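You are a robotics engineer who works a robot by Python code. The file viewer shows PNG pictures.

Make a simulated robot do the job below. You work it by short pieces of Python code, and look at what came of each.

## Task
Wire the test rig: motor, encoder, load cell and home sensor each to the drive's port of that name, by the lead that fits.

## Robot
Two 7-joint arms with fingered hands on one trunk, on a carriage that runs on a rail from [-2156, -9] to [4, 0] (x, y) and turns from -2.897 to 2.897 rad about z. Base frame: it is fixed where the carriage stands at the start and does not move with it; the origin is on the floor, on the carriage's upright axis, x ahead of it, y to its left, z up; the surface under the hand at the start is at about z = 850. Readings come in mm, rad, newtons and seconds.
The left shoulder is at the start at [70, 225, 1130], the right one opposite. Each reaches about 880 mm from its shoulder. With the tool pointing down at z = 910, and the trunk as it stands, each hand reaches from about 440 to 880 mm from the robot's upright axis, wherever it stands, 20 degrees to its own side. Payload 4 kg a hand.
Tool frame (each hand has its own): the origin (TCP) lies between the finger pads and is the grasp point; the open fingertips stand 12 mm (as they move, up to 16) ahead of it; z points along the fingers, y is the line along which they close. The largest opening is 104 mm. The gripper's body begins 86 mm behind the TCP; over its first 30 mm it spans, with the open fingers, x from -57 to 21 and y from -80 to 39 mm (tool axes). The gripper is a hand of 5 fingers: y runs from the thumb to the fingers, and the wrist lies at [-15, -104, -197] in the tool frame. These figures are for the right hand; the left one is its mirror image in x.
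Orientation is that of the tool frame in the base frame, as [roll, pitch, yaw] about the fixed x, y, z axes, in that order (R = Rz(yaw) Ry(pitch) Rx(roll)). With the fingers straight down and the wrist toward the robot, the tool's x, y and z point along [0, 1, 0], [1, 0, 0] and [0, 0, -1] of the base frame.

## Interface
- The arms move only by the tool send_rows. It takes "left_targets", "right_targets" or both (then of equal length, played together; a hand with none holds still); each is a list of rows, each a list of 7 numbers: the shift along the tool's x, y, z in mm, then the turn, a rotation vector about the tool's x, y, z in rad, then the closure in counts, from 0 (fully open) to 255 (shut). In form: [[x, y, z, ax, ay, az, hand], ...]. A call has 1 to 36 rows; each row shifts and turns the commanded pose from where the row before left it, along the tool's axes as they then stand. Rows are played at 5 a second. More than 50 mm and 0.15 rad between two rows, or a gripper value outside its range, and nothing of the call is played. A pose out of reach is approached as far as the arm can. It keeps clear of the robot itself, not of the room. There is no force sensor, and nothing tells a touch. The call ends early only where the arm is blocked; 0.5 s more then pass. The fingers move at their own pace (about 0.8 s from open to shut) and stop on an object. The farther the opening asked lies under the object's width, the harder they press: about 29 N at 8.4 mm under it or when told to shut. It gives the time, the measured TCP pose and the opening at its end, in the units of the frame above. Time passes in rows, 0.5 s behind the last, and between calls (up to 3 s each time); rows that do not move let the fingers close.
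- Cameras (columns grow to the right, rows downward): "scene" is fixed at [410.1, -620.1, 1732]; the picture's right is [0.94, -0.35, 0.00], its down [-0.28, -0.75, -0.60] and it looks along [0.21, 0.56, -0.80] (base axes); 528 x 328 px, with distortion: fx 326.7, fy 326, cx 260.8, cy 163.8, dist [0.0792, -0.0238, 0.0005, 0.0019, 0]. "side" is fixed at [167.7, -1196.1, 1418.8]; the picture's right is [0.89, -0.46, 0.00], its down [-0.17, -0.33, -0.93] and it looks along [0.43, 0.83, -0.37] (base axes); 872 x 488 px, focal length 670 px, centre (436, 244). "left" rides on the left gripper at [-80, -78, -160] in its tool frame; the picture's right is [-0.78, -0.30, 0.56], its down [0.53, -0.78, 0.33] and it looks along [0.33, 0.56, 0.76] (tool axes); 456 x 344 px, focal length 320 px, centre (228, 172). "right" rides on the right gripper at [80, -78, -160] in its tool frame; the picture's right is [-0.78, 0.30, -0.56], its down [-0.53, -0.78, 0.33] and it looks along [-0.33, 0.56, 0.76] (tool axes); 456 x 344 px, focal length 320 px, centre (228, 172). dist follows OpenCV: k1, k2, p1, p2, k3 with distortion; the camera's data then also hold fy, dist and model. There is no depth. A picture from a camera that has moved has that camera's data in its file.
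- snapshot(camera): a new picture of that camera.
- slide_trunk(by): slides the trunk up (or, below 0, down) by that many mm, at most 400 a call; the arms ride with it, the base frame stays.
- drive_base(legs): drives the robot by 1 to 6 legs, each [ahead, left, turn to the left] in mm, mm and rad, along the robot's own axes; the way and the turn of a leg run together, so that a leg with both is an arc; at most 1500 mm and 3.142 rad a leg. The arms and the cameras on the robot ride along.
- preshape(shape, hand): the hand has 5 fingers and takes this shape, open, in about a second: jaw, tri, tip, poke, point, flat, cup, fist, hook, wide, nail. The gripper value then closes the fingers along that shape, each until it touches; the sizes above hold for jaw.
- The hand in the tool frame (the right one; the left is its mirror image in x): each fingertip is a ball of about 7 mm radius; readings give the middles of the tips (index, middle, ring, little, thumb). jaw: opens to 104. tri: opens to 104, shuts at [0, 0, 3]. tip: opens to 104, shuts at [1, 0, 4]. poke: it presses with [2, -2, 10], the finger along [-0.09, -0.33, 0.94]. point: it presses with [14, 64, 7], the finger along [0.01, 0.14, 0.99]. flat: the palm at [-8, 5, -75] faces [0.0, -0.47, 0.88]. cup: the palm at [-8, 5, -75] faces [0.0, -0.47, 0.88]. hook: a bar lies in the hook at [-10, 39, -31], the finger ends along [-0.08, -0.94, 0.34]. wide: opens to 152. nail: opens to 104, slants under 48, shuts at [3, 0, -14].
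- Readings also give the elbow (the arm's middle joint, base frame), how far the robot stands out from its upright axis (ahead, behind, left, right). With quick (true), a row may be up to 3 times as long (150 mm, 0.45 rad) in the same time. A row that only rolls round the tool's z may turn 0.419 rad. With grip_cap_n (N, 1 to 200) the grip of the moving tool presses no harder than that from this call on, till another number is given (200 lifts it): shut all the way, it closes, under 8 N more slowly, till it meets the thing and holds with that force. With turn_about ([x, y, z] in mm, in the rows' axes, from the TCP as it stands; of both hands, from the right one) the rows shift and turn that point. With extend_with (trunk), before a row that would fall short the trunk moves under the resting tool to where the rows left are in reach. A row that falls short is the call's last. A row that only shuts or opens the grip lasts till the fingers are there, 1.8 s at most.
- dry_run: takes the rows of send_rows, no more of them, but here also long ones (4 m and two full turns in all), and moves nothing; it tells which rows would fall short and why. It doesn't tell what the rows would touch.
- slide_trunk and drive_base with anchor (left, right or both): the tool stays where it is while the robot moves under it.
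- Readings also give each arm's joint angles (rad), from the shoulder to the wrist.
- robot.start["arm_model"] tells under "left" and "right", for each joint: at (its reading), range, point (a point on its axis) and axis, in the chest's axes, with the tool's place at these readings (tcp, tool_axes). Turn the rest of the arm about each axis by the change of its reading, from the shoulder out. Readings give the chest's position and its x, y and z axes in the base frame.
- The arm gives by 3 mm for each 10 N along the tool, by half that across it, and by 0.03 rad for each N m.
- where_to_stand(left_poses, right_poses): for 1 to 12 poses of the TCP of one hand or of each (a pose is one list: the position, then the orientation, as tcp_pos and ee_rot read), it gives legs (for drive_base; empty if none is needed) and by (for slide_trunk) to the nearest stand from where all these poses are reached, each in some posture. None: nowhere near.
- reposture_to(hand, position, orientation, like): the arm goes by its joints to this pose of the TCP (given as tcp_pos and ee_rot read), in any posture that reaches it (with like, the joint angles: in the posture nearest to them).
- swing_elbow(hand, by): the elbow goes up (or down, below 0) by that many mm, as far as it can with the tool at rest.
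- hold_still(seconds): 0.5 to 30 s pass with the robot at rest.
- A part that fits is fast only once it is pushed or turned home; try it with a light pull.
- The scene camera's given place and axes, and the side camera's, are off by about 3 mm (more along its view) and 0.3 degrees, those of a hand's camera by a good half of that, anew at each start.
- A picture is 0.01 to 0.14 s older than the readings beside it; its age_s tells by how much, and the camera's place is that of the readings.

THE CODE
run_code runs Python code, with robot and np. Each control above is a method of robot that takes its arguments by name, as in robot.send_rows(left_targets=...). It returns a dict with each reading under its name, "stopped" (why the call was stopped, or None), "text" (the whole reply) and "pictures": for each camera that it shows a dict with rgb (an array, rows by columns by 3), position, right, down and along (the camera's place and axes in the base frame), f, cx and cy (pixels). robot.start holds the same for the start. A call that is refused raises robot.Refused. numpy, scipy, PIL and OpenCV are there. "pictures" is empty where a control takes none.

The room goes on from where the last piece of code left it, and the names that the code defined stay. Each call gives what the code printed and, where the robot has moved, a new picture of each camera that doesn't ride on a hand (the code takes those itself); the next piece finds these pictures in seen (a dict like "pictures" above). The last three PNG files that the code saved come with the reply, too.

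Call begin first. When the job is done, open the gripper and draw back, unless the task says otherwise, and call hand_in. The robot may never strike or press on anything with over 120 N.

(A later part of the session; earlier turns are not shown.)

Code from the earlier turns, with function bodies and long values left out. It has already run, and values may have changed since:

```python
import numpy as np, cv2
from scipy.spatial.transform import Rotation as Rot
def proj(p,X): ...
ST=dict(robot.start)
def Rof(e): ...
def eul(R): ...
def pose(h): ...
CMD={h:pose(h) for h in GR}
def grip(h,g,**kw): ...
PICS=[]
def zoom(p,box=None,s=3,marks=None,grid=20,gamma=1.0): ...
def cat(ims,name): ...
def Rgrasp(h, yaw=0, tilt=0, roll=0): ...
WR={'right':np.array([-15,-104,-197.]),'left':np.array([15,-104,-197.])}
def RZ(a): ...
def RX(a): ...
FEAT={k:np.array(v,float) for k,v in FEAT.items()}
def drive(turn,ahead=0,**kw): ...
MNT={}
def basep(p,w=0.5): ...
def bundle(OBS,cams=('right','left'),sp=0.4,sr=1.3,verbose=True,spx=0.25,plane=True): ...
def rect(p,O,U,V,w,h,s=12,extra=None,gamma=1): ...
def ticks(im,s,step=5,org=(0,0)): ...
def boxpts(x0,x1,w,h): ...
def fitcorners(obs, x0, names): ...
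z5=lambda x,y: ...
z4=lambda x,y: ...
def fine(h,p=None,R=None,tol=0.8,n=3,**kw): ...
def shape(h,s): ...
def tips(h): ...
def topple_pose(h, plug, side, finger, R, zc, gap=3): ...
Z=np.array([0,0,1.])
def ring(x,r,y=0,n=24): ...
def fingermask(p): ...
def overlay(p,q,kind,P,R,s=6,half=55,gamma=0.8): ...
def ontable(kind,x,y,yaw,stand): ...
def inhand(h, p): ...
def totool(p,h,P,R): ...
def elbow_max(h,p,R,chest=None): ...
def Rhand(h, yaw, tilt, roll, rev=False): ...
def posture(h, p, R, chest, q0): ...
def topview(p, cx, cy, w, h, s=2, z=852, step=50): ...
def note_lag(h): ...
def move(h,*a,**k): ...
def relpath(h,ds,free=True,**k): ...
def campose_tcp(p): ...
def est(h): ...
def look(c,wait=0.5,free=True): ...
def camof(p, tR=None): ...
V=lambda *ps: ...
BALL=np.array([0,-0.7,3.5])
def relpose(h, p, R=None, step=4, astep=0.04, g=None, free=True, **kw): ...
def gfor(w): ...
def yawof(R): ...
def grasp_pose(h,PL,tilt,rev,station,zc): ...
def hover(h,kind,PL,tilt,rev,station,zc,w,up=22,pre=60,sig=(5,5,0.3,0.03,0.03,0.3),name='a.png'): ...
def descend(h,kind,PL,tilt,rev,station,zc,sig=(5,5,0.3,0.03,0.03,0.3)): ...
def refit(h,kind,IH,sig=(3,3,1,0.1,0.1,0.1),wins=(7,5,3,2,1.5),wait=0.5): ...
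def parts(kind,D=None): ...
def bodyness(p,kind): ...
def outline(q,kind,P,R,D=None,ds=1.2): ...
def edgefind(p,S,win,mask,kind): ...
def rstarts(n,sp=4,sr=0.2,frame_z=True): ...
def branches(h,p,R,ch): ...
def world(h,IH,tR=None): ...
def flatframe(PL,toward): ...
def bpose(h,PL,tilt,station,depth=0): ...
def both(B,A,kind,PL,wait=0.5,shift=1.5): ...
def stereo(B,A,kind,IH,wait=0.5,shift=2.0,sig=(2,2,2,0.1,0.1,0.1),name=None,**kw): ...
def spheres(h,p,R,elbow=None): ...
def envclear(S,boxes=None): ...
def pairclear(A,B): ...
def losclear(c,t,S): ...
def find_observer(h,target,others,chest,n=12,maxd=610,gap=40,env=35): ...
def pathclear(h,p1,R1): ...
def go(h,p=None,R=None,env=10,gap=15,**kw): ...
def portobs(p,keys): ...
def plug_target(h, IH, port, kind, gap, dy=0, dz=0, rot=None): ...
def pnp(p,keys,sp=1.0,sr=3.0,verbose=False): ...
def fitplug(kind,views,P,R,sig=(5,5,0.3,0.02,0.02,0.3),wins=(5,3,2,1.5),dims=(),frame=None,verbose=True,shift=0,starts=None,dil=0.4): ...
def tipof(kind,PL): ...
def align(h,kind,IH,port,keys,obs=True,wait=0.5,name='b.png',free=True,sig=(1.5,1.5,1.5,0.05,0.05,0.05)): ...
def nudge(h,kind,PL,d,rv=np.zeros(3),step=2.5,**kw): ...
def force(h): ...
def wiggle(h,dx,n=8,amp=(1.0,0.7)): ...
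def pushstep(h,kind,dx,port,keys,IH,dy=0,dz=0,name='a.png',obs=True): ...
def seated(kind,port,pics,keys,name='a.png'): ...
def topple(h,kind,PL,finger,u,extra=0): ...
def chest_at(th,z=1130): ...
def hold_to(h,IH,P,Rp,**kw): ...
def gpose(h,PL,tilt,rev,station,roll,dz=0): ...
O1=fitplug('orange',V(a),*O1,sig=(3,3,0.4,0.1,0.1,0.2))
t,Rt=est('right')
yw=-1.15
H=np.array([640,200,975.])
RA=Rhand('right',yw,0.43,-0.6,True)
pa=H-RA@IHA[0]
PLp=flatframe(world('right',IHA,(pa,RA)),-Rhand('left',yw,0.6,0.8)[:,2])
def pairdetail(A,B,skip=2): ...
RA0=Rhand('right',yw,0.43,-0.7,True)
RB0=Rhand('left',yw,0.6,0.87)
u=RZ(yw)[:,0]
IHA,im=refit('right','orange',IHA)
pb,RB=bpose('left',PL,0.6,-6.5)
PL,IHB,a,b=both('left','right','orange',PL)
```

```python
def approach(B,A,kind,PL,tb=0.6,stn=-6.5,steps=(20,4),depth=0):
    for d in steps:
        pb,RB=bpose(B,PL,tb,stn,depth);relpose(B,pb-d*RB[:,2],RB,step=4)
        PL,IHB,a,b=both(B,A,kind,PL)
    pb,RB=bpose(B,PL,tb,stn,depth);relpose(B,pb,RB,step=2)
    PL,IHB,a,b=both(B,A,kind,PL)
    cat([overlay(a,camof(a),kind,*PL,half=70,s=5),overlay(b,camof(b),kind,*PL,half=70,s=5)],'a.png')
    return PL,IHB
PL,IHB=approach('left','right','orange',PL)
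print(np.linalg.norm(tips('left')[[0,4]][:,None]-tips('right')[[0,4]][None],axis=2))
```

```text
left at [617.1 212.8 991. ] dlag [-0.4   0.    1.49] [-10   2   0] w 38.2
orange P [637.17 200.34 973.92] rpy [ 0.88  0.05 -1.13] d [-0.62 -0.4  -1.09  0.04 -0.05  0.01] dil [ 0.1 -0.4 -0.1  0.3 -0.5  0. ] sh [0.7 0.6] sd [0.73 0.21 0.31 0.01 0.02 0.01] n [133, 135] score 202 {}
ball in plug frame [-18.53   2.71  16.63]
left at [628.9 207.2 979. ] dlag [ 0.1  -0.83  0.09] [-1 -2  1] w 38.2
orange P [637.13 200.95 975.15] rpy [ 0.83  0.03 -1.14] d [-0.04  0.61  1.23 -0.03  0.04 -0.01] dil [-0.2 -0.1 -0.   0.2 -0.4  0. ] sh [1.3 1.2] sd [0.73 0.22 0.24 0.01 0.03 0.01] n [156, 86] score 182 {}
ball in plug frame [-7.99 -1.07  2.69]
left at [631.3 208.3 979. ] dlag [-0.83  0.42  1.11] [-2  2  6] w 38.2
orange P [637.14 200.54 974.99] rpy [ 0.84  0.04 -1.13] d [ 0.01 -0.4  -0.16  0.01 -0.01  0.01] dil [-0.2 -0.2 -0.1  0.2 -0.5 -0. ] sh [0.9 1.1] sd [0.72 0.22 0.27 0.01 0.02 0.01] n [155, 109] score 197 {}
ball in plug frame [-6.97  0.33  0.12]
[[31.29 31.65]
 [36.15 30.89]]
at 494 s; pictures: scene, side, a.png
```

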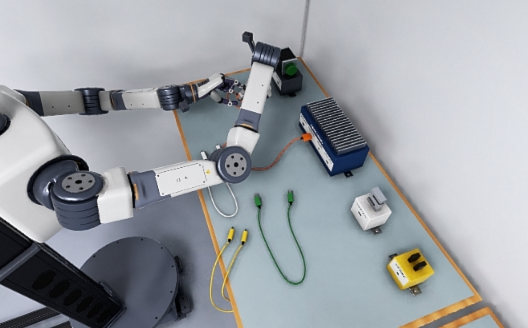

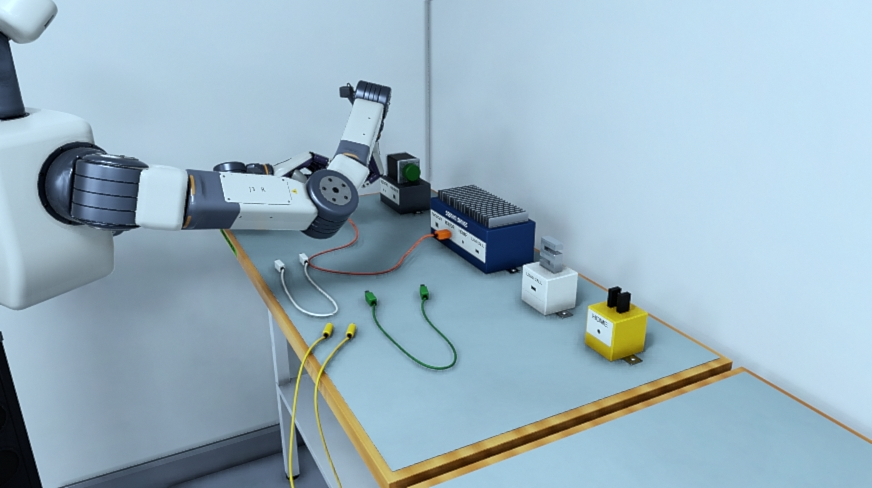

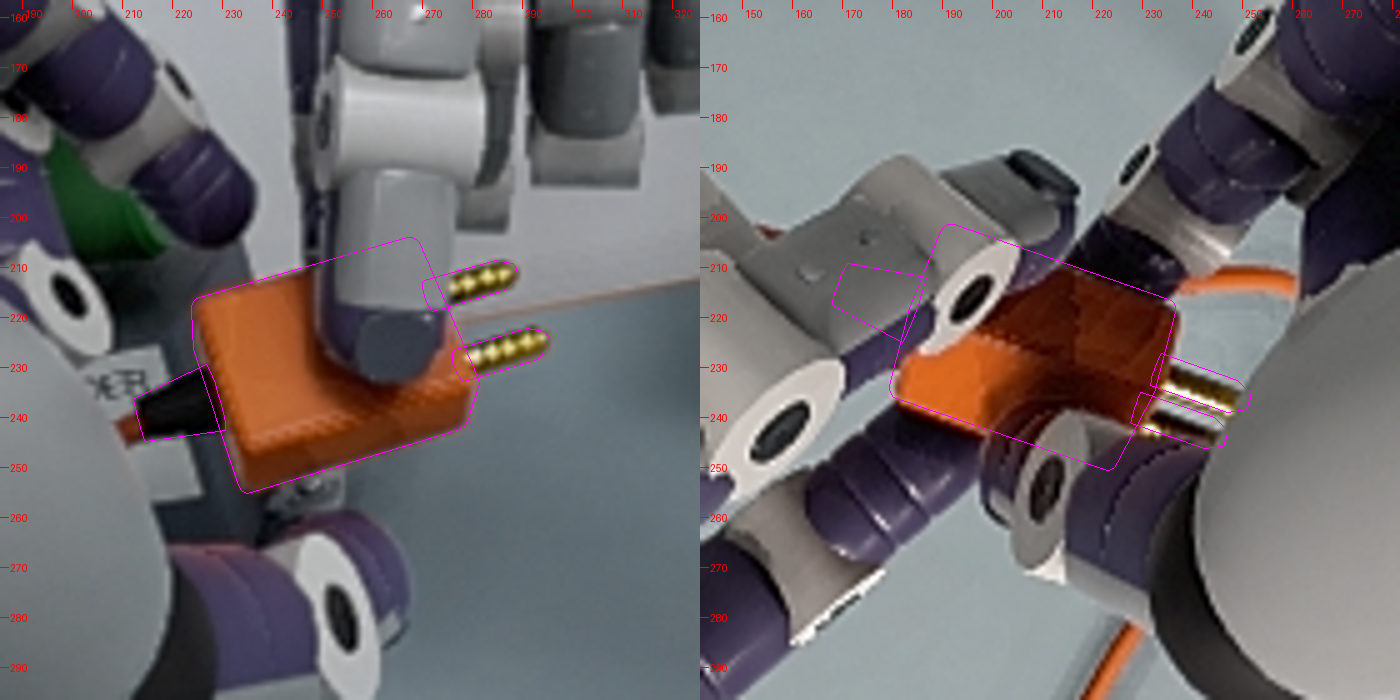

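```python
def takeover(B,A,kind,IHB,wopen=26,cap=10):
    grip(B,255,grip_cap_n=cap)
    grip(A,gfor(wopen))
    relpath(A,[-CMD[A][1][:,2]*45],step=6)
    IHB,a,b=stereo(B,A,kind,IHB,name='a.png')
    print('ball in plug',IHB[1].T@(BALL-IHB[0]),'plug vs nominal',Rot.from_matrix(Rgrasp(B,0,0.6)@IHB[1]).as_rotvec().round(3),'w',ST[B+'_width'])
    return IHB
IHB=takeover('left','right','orange',IHB)
```

```text
left width 19.4 tips [[-1.5, 16.0, 3.8], [9.7, -2.8, -51.4], [23.6, -6.8, -60.0], [35.1, -8.1, -65.8], [-0.2, -15.8, 2.7]]
right width 29.3 tips [[0.0, 21.4, 4.2], [-8.5, -3.8, -46.8], [-24.5, -6.7, -55.9], [-35.7, -8.0, -62.1], [-0.2, -22.0, 3.2]]
right at [ 671.3  187.8 1012.1] lag [-1.9   1.87 -0.52] [-1 -4 -3] w 29.3
orange P [-5.62 -0.61  7.26] rpy [ 3.12 -0.6  -3.11] d [ 0.02  0.42 -0.34  0.03 -0.01  0.02] dil [-0.3 -0.2 -0.1 -0.1 -0.2  0. ] sh [2.5 2.5] sd [0.38 0.4  0.87 0.02 0.01 0.01] n [145, 81] score 189 {}
ball in plug [-6.75 -0.28 -0.07] plug vs nominal [ 0.    0.   -0.03] w 19.1
at 500 s; pictures: scene, side, a.png
```

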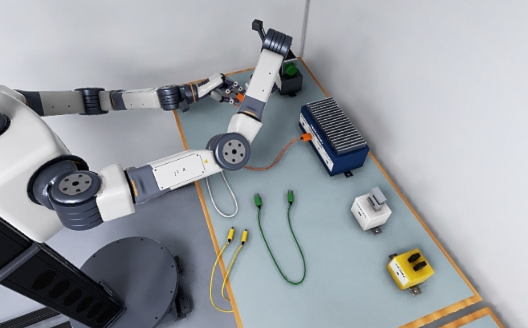

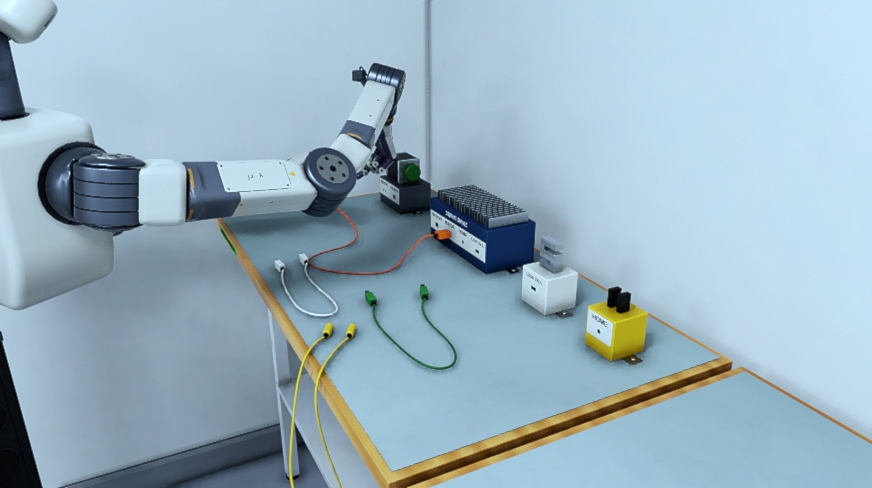

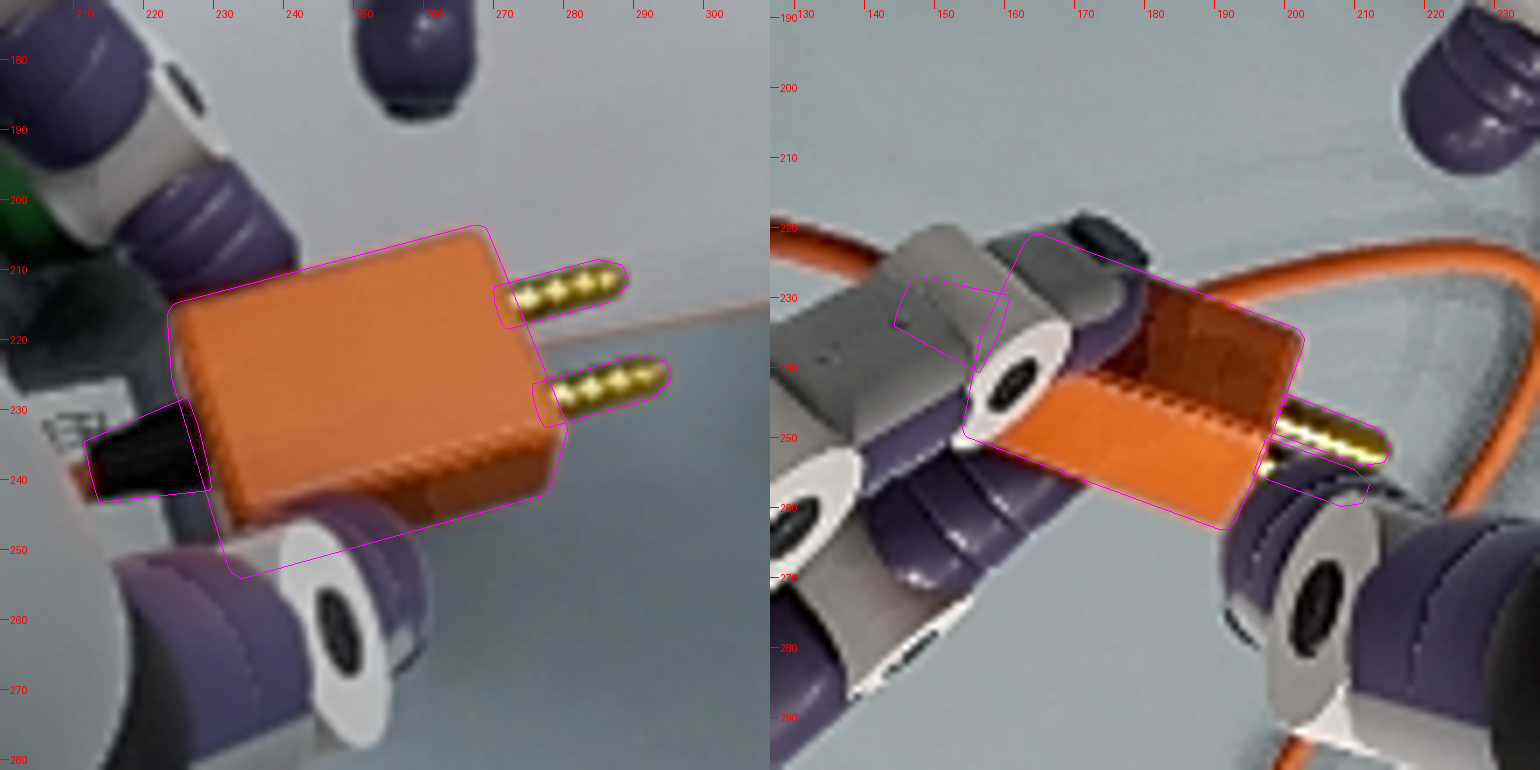

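```python
move('right',d=[10,-70,30],step=20)
pI,RIl=plug_target('left',IHB,FEAT['m_mot'],'orange',3)
for th in (0.05,-0.15):
    ch=chest_at(th,1110)
    print(th,'left',np.round(elbow_max('left',pI+[20,0,0],RIl,ch)))
    branches('left',pI,RIl,ch)
    sh=ch[0]+ch[1]@[70,225,0];w=pI+RIl@WR['left'];el=(sh+w)/2+[0,60,-90]
    oth=[spheres('left',pI,RIl,el),spheres('left',pI-[45,0,0],RIl,el-[30,0,0])]
    OB=find_observer('right',FEAT['m_mot'],oth,ch,n=8,maxd=635)
    for o in OB[:3]: print('  ',round(o[0]),o[1].round(),eul(o[2]).round(2),'dist',round(o[3]),'az',round(o[4],2),'el',round(o[5],2),o[6].round(),round(o[7]),o[8].round())
    globals()['OB%d'%(th>0)]=OB
```

```text
right at [ 681.7  115.9 1043.2] err [-1.5  -0.03  0.58] [0 3 7] w 29.3 elb [513.3, -143.8, 1094.1]
0.05 left [341. 638.]
    1 (0.36, array([ 1.06,  0.02,  0.01,  0.85,  2.51,  1.33, -1.45]), array([361.8 , 254.16, 960.88]))
    1 (0.05, array([ 1.29,  0.4 , -1.11,  0.85, -2.81,  1.4 , -0.98]), array([ 360.04,  361.51, 1030.12]))
    1 (0.35, array([ 1.44,  0.44, -1.5 ,  0.85, -2.51,  1.33, -0.84]), array([ 363.35,  371.7 , 1070.52]))
    1 (0.08, array([ 1.79, -0.23,  2.49,  0.85, -0.11,  0.56, -1.09]), array([ 389.04,  181.53, 1167.22]))
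    -1 (0.26, array([ 1.09, -0.14,  0.39,  0.85, -0.97, -1.2 ,  1.57]), array([366.76, 207.54, 970.86]))
    -1 (0.6, array([ 1.25,  0.38, -1.01,  0.85,  0.25, -1.41,  2.12]), array([ 359.52,  355.97, 1019.82]))
    -1 (0.6, array([ 1.27,  0.39, -1.05,  0.85,  0.28, -1.41,  2.14]), array([ 359.76,  358.36, 1024.15]))
    -1 (0.57, array([ 1.63,  0.41, -1.98,  0.85,  0.98, -1.2 ,  2.43]), array([ 369.14,  364.07, 1119.96]))
   337 [793. 204. 933.] [2.14 0.28 2.32] dist 331 az 0.83 el 0.13 [ 67. 131.] 45 [0. 0. 0. 0. 0. 0. 0. 0. 0. 0. 0. 0. 0.]
   358 [789. 167. 948.] [2.14 0.6  2.12] dist 339 az 0.82 el 0.09 [46. 40.] 40 [0. 0. 0. 0. 0. 0. 0. 0. 0. 3. 0. 0. 0.]
   370 [778. 147. 917.] [2.18 0.29 2.19] dist 368 az 0.85 el 0.08 [47. 66.] 83 [0. 0. 0. 0. 0. 0. 0. 0. 0. 0. 0. 0. 0.]
-0.15 left [390. 596.]
    1 (0.23, array([ 0.88,  0.27,  0.06,  1.15,  2.63,  1.47, -1.51]), array([376.85, 264.73, 917.05]))
    1 (0.08, array([ 1.17,  0.76, -1.02,  1.15, -2.78,  1.51, -0.93]), array([ 372.56,  396.8 , 1017.72]))
    1 (0.25, array([ 1.31,  0.8 , -1.3 ,  1.15, -2.61,  1.46, -0.82]), array([ 375.16,  406.55, 1051.47]))
    1 (0.22, array([ 1.8 , -0.18,  2.24,  1.15,  0.38,  0.39, -1.42]), array([ 422.33,  120.83, 1175.15]))
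    -1 (0.52, array([ 0.91,  0.12,  0.29,  1.15, -0.72, -1.38,  1.51]), array([382.26, 220.27, 918.09]))
    -1 (0.48, array([ 1.12,  0.73, -0.92,  1.15,  0.3 , -1.52,  2.17]), array([ 372.01,  391.44, 1006.29]))
    -1 (0.33, array([ 1.8 ,  0.73, -2.23,  1.15,  1.04, -1.19,  2.6 ]), array([ 389.18,  388.28, 1157.87]))
   367 [778. 157. 932.] [2.29 0.67 2.28] dist 364 az 0.84 el 0.08 [106.  40.] 46 [0. 0. 0. 0. 0. 0. 0. 0. 0. 0. 0. 0. 0.]
   382 [767. 163. 944.] [2.14 0.28 2.27] dist 375 az 0.83 el 0.14 [ 48. 117.] 64 [0. 0. 0. 0. 0. 0. 0. 0. 0. 0. 0. 0. 0.]
   389 [765. 133. 908.] [2.22 0.27 2.21] dist 387 az 0.84 el 0.08 [61. 58.] 94 [0. 0. 0. 0. 0. 0. 0. 0. 0. 0. 0. 0. 0.]
at 501 s; pictures: scene, side
```

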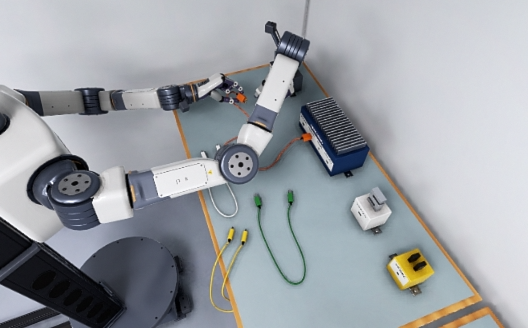

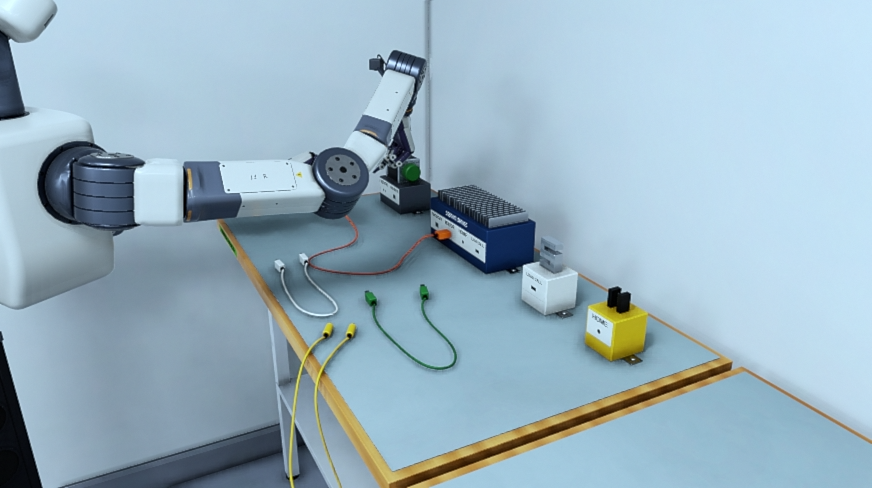

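```python
ROr=Rof([2.2,0.3,2.25]);pO=np.array([780,165,935.])
ch=chest_at(-0.05,1120)
S=spheres('right',pO,ROr);print('wrist',S[10],'cam',S[11],envclear(S),elbow_max('right',pO,ROr,ch));branches('right',pO,ROr,ch)
go('right',[700,40,1040],Rhand('right',-1.3,0.3,0.1,True))
go('right',[730,40,1030],ROr);print(np.round(ST['right_joint angles'],2))
R1=Rgrasp('left',-0.45,0.6,0.1)
for th in (0.55,0.3,0.1,-0.05): print(th,np.round(elbow_max('left',np.array([715,330,950.]),R1,chest_at(th))))
go('left',[715,330,950],R1,step=20);print(np.round(ST['left_joint angles'],2))
IHB,im=refit('left','orange',IHB,sig=(1,1,1,.05,.1,.05));im.save('a.png')
```

```text
wrist [611.54  22.68 969.86  62.  ] cam [589.85 121.52 941.07  35.  ] 34.259201436593926 (np.float64(1.576771280509206), np.float64(624.3322171494702))
    1 (0.22, array([ 1.09, -0.12, -1.05,  0.8 ,  2.64,  0.05, -2.11]), array([ 363.79, -181.46,  973.93]))
    1 (0.3, array([ 1.13, -0.1 , -1.16,  0.8 ,  2.23,  0.08, -1.58]), array([ 369.18, -187.39,  983.85]))
    -1 (0.18, array([ 0.97, -0.22, -0.7 ,  0.8 ,  1.07, -0.13, -0.9 ]), array([ 343.99, -153.42,  947.86]))
    -1 (0.19, array([ 0.99, -0.21, -0.74,  0.8 ,  1.04, -0.12, -0.84]), array([ 346.12, -156.86,  949.97]))
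    -1 (0.26, array([ 1.07, -0.14, -0.99,  0.8 ,  0.01, -0.05,  0.45]), array([ 360.39, -177.32,  968.36]))
    -1 (0.27, array([ 1.08, -0.13, -1.03,  0.8 , -0.32, -0.05,  0.84]), array([ 362.56, -180.01,  971.86]))
right at [ 701.8   37.5 1038.9] err [ 1.8 -2.5 -1.1] [-5 -6 -5] w 29.3 elb [469.9, -304.7, 1046.1]
right at [ 731.5   42.1 1030.9] err [1.5 2.1 0.9] [6 2 0] w 29.3 elb [406.0, -374.9, 1005.4]
[ 0.46  1.15 -0.43  1.99  0.07 -0.47  0.84]
0.55 [376. 614.]
0.3 [436. 555.]
0.1 [465. 509.]
-0.05 [479. 476.]
left at [714.2 329.1 948.8] err [-0.8 -0.9 -1.2] [-3 -1 -6] w 19.0 elb [244.4, 353.1, 1031.2]
[ 1.25 -0.11 -1.02  0.9   0.25 -1.15  1.66]
orange P [-5.74 -0.26  7.78] rpy [ 3.1  -0.56 -3.1 ] d [-0.12  0.35  0.52  0.02 -0.04 -0.01] dil [-0.3 -0.3 -0.1] sh [] sd [0.34 0.36 0.78 0.03 0.02 0.02] n [151] score 135 {}
at 509 s; pictures: scene, side, a.png
```

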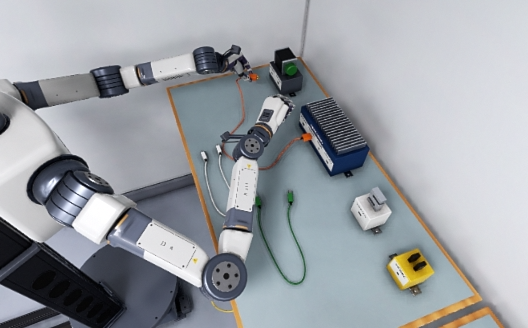

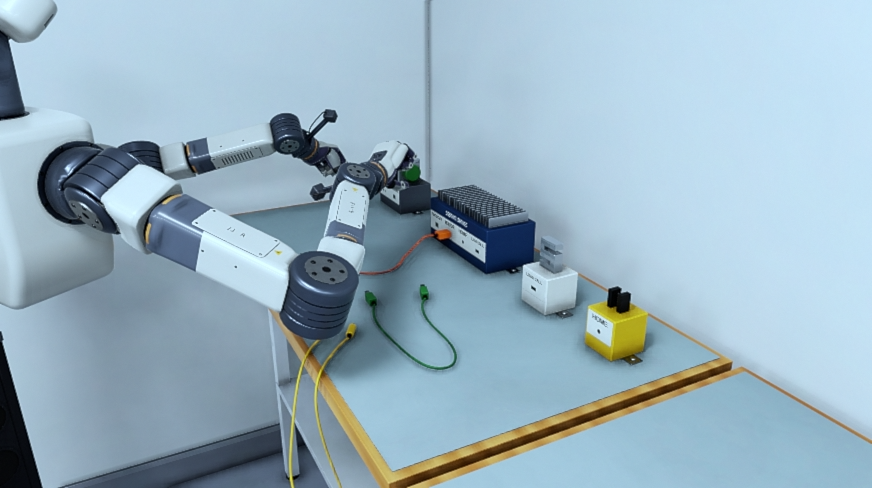

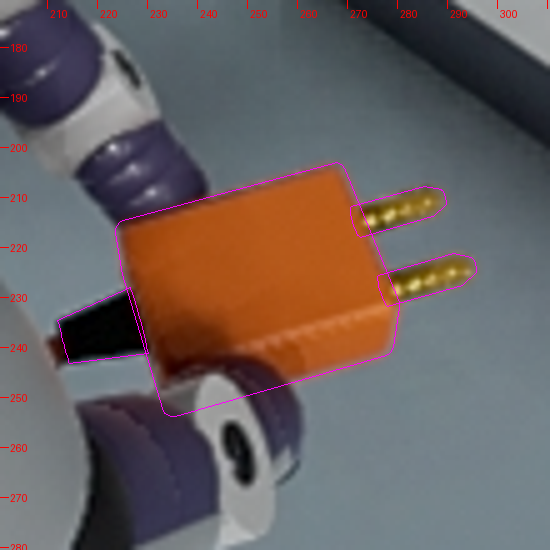

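```python
drive(-0.05-ST['robot x, y, heading'][2],anchor='both')
print(np.round(ST['left_joint angles'],2),np.round(ST['right_joint angles'],2))
pI,RIl=plug_target('left',IHB,FEAT['m_mot'],'orange',25)
go('left',pI+[-15,0,25],RIl,step=20);go('left',pI,RIl,step=10);print(np.round(ST['left_joint angles'],2))
go('right',[765,140,985],ROr,step=20);print(np.round(ST['right_joint angles'],2),ST['right_elbow'])
b=look('right');zoom(b,s=2).save('a.png')
```

```text
base [2.1, 3.4, -0.045] chest [0.4, 0.2, 1129.8] L [712.6, 330.7, 948.0] [295.8, 446.0, 993.7] R [731.2, 43.3, 1030.1] [354.5, -336.8, 1000.2]
[ 0.93  0.8  -0.75  1.66  0.31 -1.47  1.84] [ 1.13  0.34 -1.09  1.44  0.32 -0.32  0.46]
left at [752.8 387.1 918.8] err [-0.45  0.18  0.45] [ 5  1 -2] w 19.0 elb [349.3, 382.9, 998.4]
left at [770.  386.9 892.6] err [ 1.75 -0.02 -0.75] [-4  6 -4] w 19.0 elb [355.3, 370.5, 992.2]
[ 1.06  0.53 -0.76  1.09  0.11 -1.56  2.05]
right at [764.8 139.8 986.1] err [-0.2 -0.2  1.1] [-3 -3 -5] w 29.3 elb [366.6, -223.9, 979.2]
[ 1.09 -0.   -1.03  1.05  0.15 -0.2   0.41] [366.6, -223.9, 979.2]
at 519 s; pictures: scene, side, a.png
```

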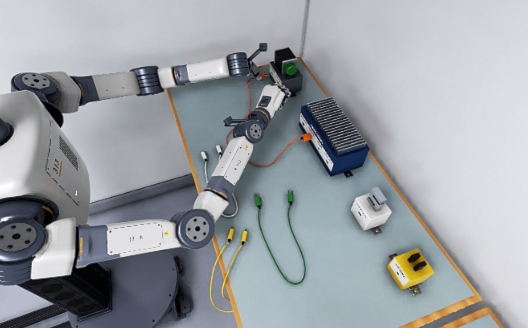

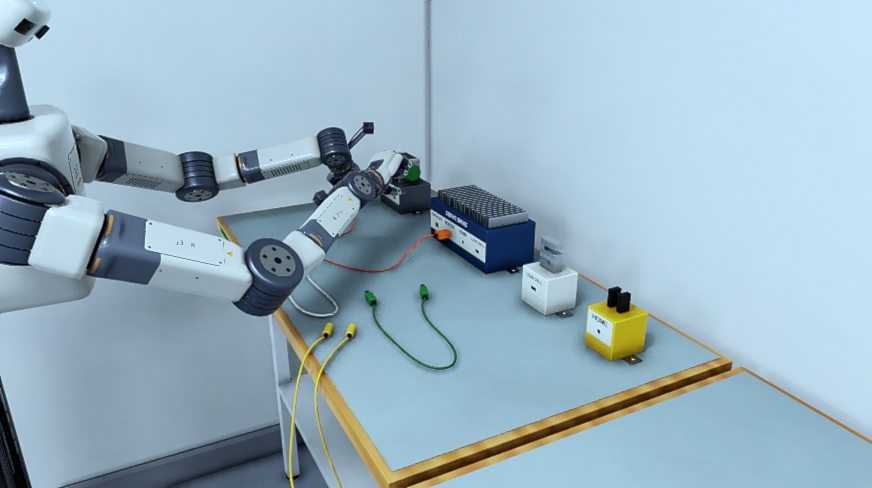

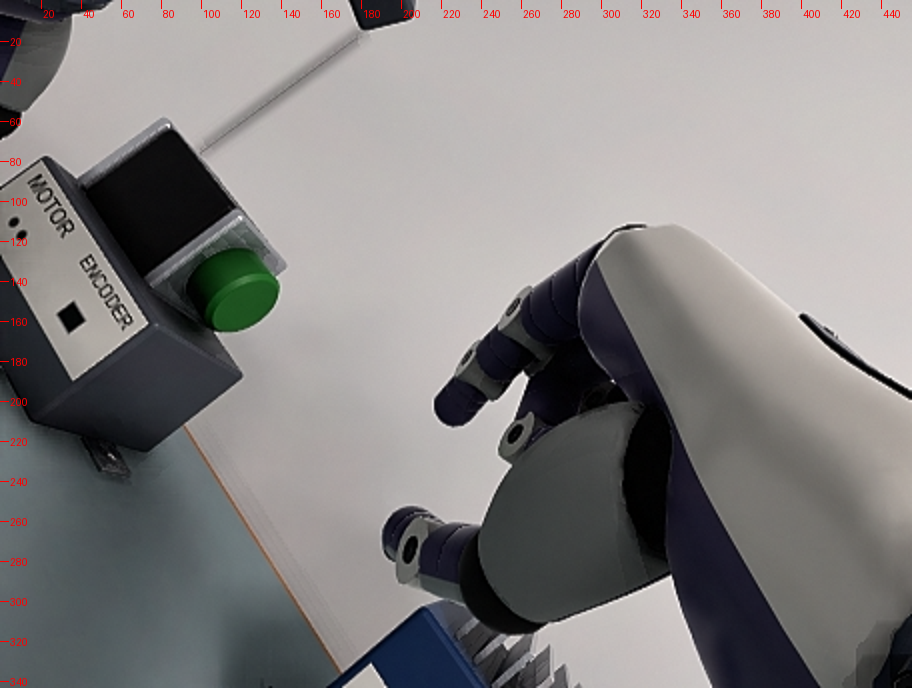

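```python
def aim(h,c,target,uv,R):
    T,Mm=MNT[h];d=np.array([(uv[0]-228)/320,(uv[1]-172)/320,1.]);d=R@Mm@d/np.linalg.norm(d)
    e=np.array(target,float)-c;e/=np.linalg.norm(e);ax=np.cross(d,e);E=Rot.from_rotvec(ax/np.linalg.norm(ax)*np.arctan2(np.linalg.norm(ax),d@e)).as_matrix()
    R2=E@R;return np.array(c,float)-R2@T,R2
pO,RO2=aim('right',np.array([600,115,950.]),FEAT['m_mot'],(85,125),ROr)
S=spheres('right',pO,RO2);print(pO,eul(RO2),'wrist',S[10],envclear(S),pairclear(S,spheres('left',*pose('left'),ST['left_elbow'])),elbow_max('right',pO,RO2))
go('right',pO,RO2,step=15,gap=25);print(np.round(ST['right_joint angles'],2),ST['right_elbow'])
MK=['m_mot1','m_mot2','m_enc']
IHB,off,rv,PL=align('left','orange',IHB,'m_mot',MK)
cat([zoom(PICS[-2],s=2),zoom(PICS[-1],s=2)],'a.png')
```

```text
[781.2  184.98 935.99] [2.23 0.28 2.4 ] wrist [636.4   20.21 977.65  62.  ] 32.31409370346138 58.558785403291864 (np.float64(-32.05728655089355), np.float64(644.7351238279713))
right at [779.8 185.6 934.6] err [-1.4   0.62 -1.39] [-1  1  1] w 29.3 elb [380.3, -168.0, 1026.6]
[ 1.25 -0.16 -1.38  0.58  0.34  0.18  0.57] [380.3, -168.0, 1026.6]
 pnp left ['m_mot1', 'm_mot2', 'm_enc'] [ 1.2  0.7  0.4  2.9 -1.7 -4.2] res [ 0.  -0.   0.1 -0.1 -0.1  0. ]
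 pnp right ['m_mot1', 'm_mot2', 'm_enc'] [ 0.7 -0.5  0.6  1.4 -1.2 -2.4] res [-0. -0.  0. -0. -0.  0.]
orange P [781.32 389.65 887.05] rpy [0.01 0.03 0.01] d [ 0.74  1.33 -2.62  0.02  0.02  0.01] dil [ 0.   0.1  0.1 -0.1 -0.   0. ] sh [-0.1  0. ] sd [0.14 0.13 0.23 0.02 0.01 0.01] n [148, 76] score 163 {}
TIP-PORT [-20.94   2.78  -3.41] plug rot [0.01 0.03 0.01] in hand [-5.    0.99 10.44] ball in plug [-7.95 -1.88  3.04]
at 521 s; pictures: scene, side, b.png, a.png
```

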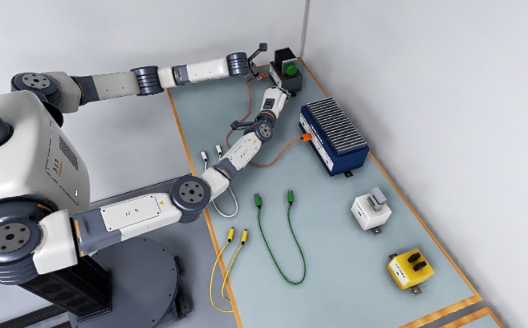

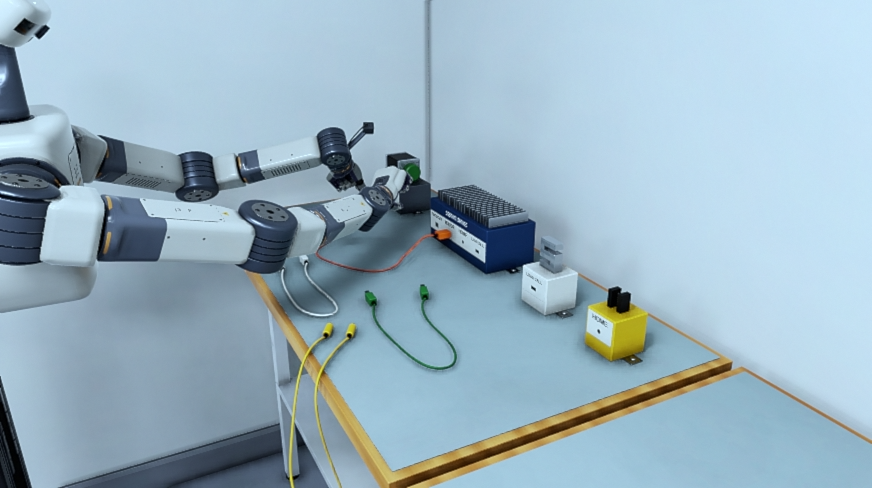

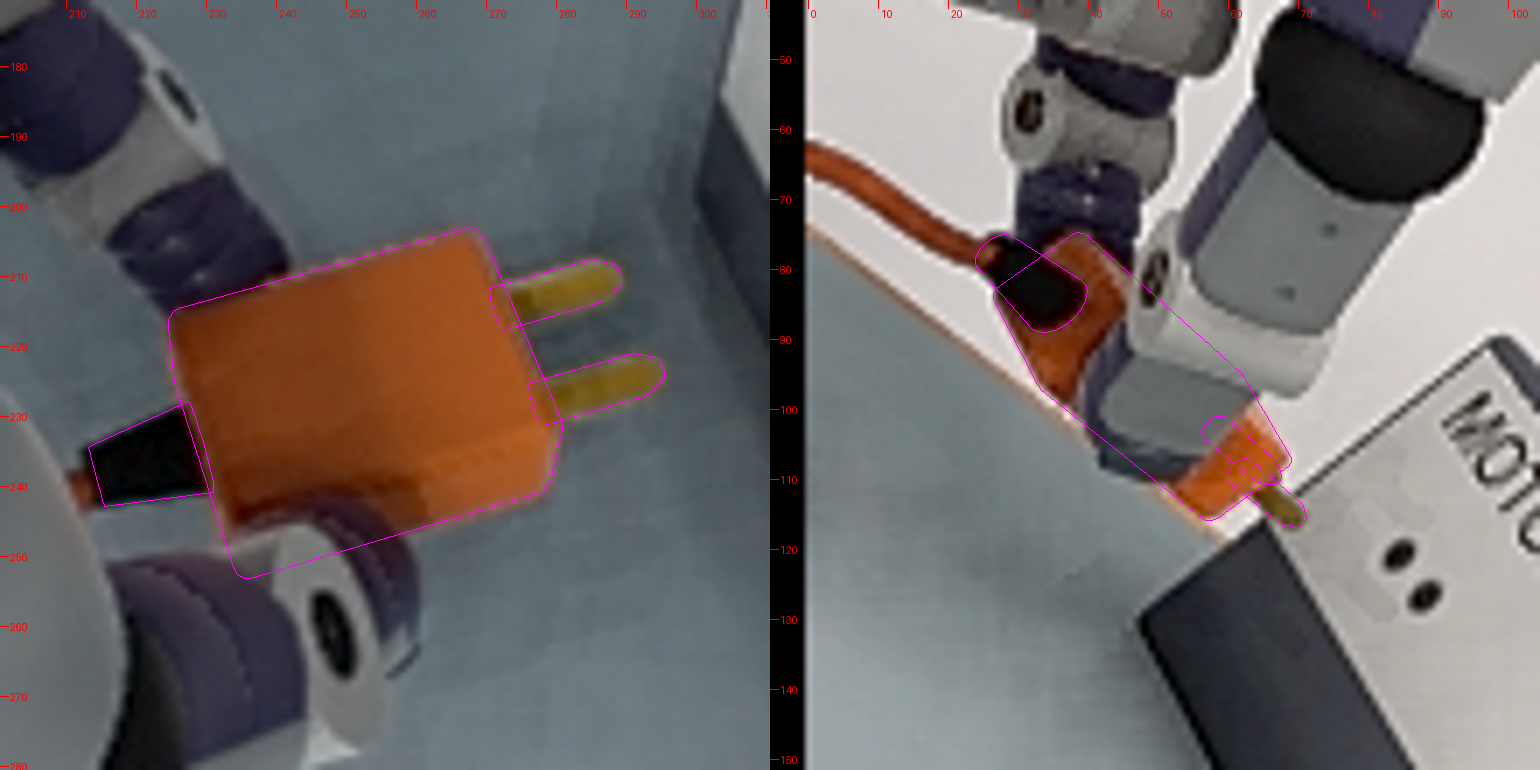

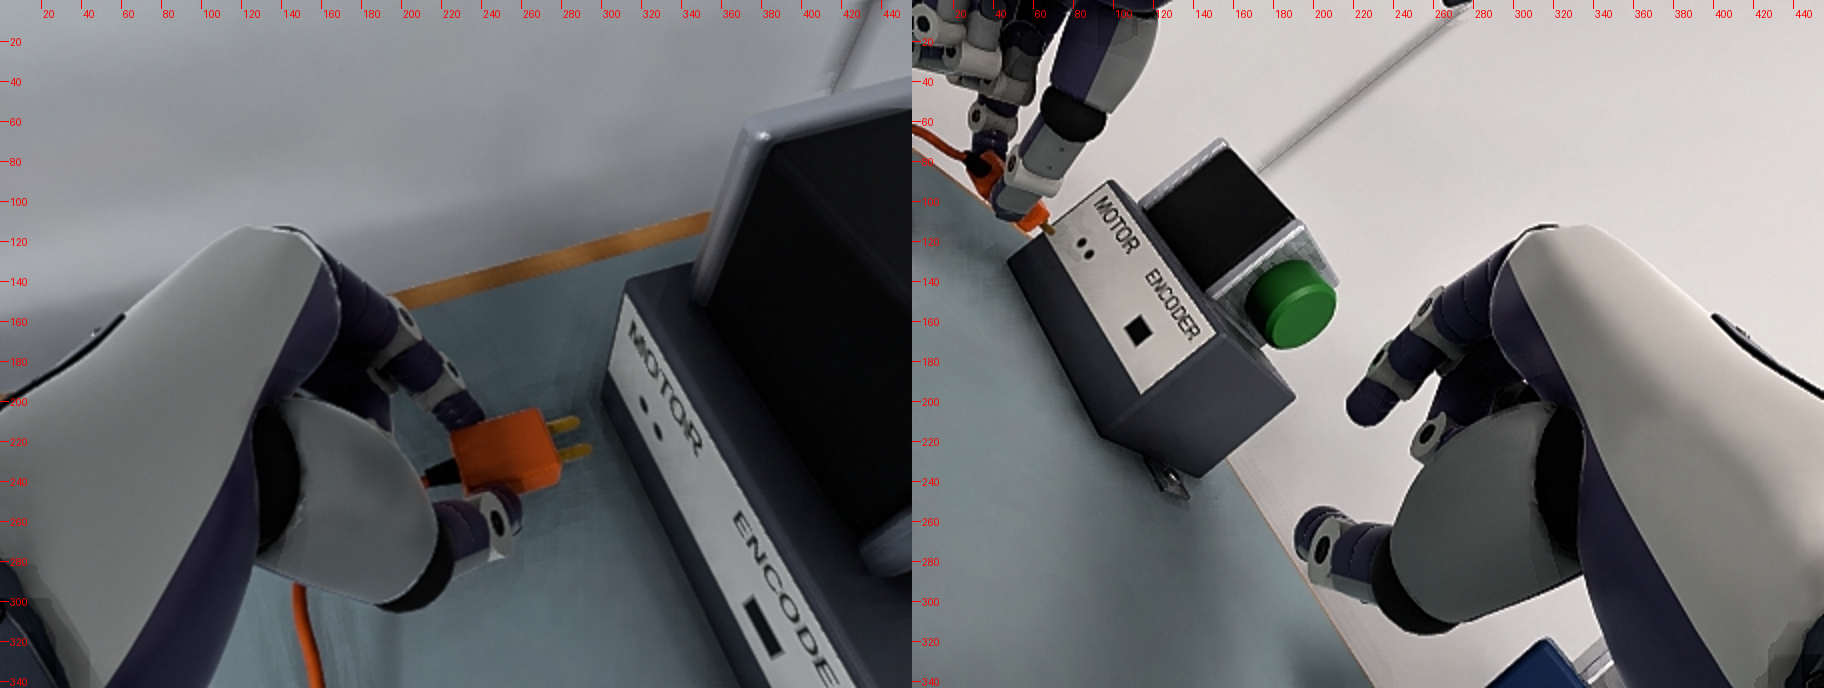

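```python
nudge('left','orange',PL,np.array([-6,0,0])-off,-rv*np.array([0.5,0.7,1]),step=3)
IHB,off,rv,PL=align('left','orange',IHB,'m_mot',MK)
nudge('left','orange',PL,np.array([-2.5,0,0])-off,-rv*np.array([0.5,0.7,1]),step=1.5)
IHB,off,rv,PL=align('left','orange',IHB,'m_mot',MK)
```

```text
left at [783.8 384.9 895. ] dlag [-0.77  0.25 -0.32] [-2 -5  9] w 19.0
no port seen in left
 pnp right ['m_mot1', 'm_mot2', 'm_enc'] [ 0.8 -0.   0.2  3.  -0.6 -4. ] res [ 1.1 -0.  -0.1  0.  -0.1 -0. ]
orange P [793.65 384.85 891.22] rpy [ 0. -0.  0.] d [-0.33 -1.    2.02 -0.   -0.01 -0.01] dil [-0.1  0.3  0.  -0.2 -0.  -0.1] sh [0.1 0.1] sd [0.15 0.14 0.26 0.02 0.01 0.01] n [151, 67] score 153 {}
TIP-PORT [-8.59 -2.19  1.49] plug rot [ 0. -0.  0.] in hand [-5.81  0.02  8.54] ball in plug [-7.59 -0.94  1.09]
left at [789.5 386.9 895.5] dlag [-0.75  0.17  1.69] [-1 -4  6] w 17.8
no port seen in left
 pnp right ['m_mot1', 'm_enc'] [-0.2 -1.9 -1.7 21.7  2.3 -1.2] res [ 0.2 -0.8 -0.2  1.6]
orange P [798.43 386.83 892.3 ] rpy [-0.03  0.01 -0.01] d [-1.17 -0.33  2.08 -0.03  0.01 -0.01] dil [ 0.   0.  -0.2 -0.1 -0.1  0. ] sh [-0.  -0.1] sd [0.14 0.13 0.26 0.02 0.01 0.01] n [156, 64] score 154 {}
TIP-PORT [-3.82 -0.55  2.32] plug rot [-0.03  0.01 -0.01] in hand [-5.94 -0.25  6.15] ball in plug [-6.4  -0.67 -1.07]
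at 526 s; pictures: scene, side, b.png
```

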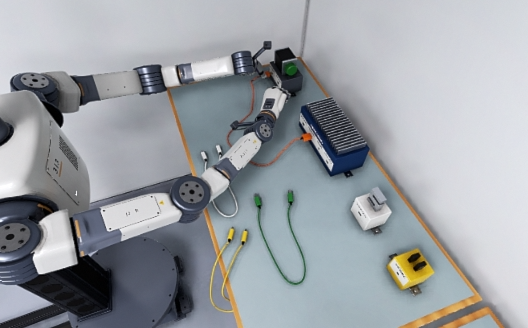

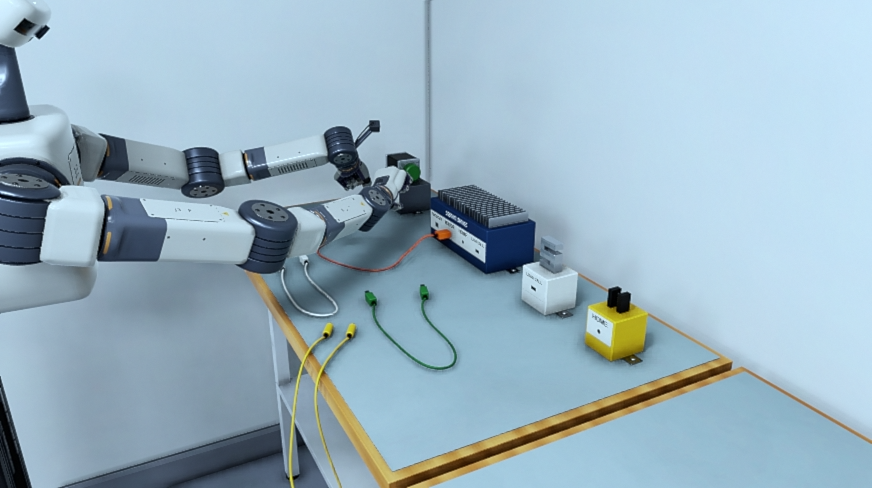

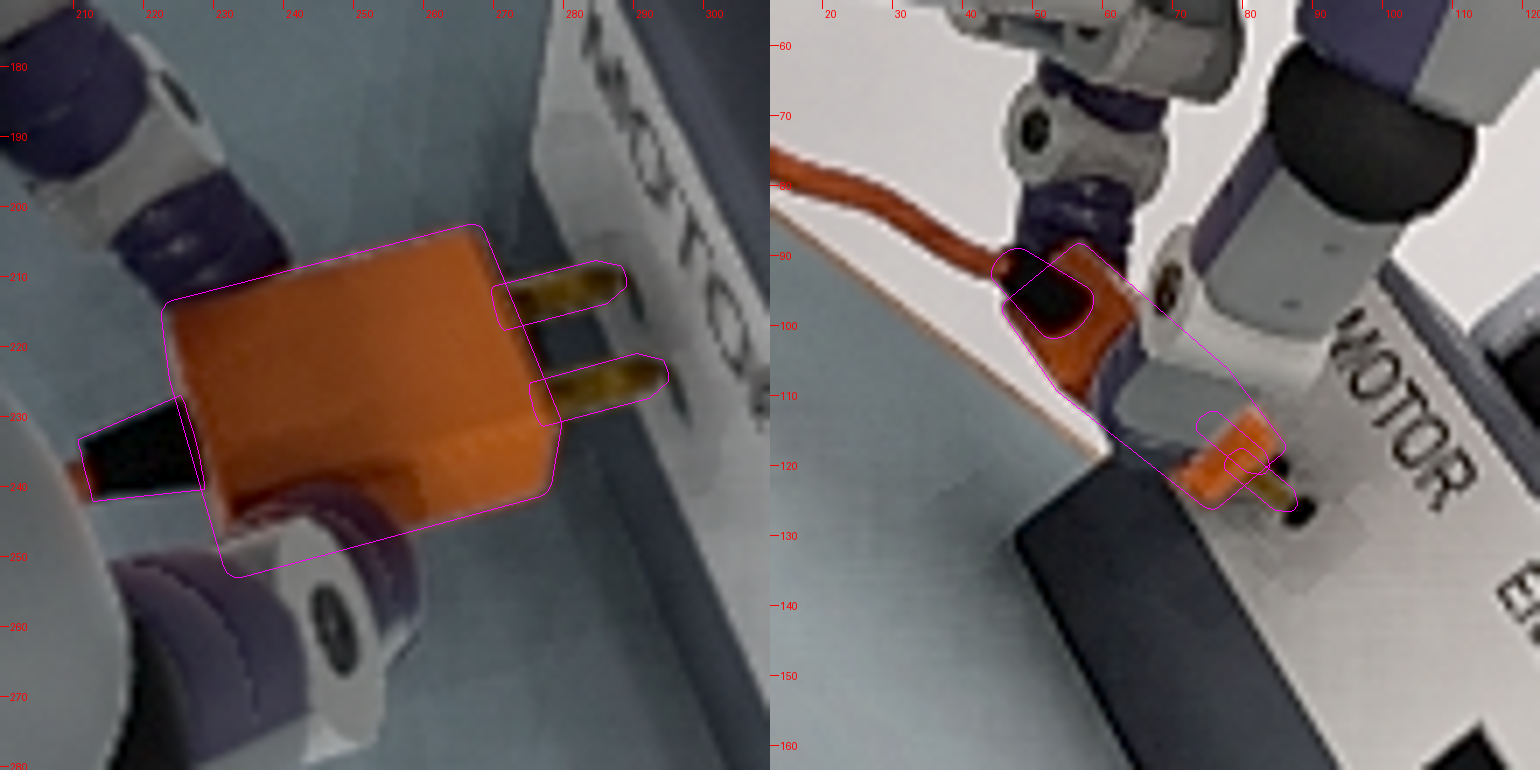

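```python
a,b=PICS[-2],PICS[-1];print(a['id'],b['id'])
cat([zoom(a,(230,150,400,344),s=5,gamma=0.7,marks=[proj(camof(a),FEAT[k]) for k in MK]),zoom(b,(30,70,200,200),s=6,gamma=0.7,marks=[proj(camof(b),FEAT[k]) for k in MK])],'a.png')
```

```text
187 188
at 526 s; pictures: a.png
```

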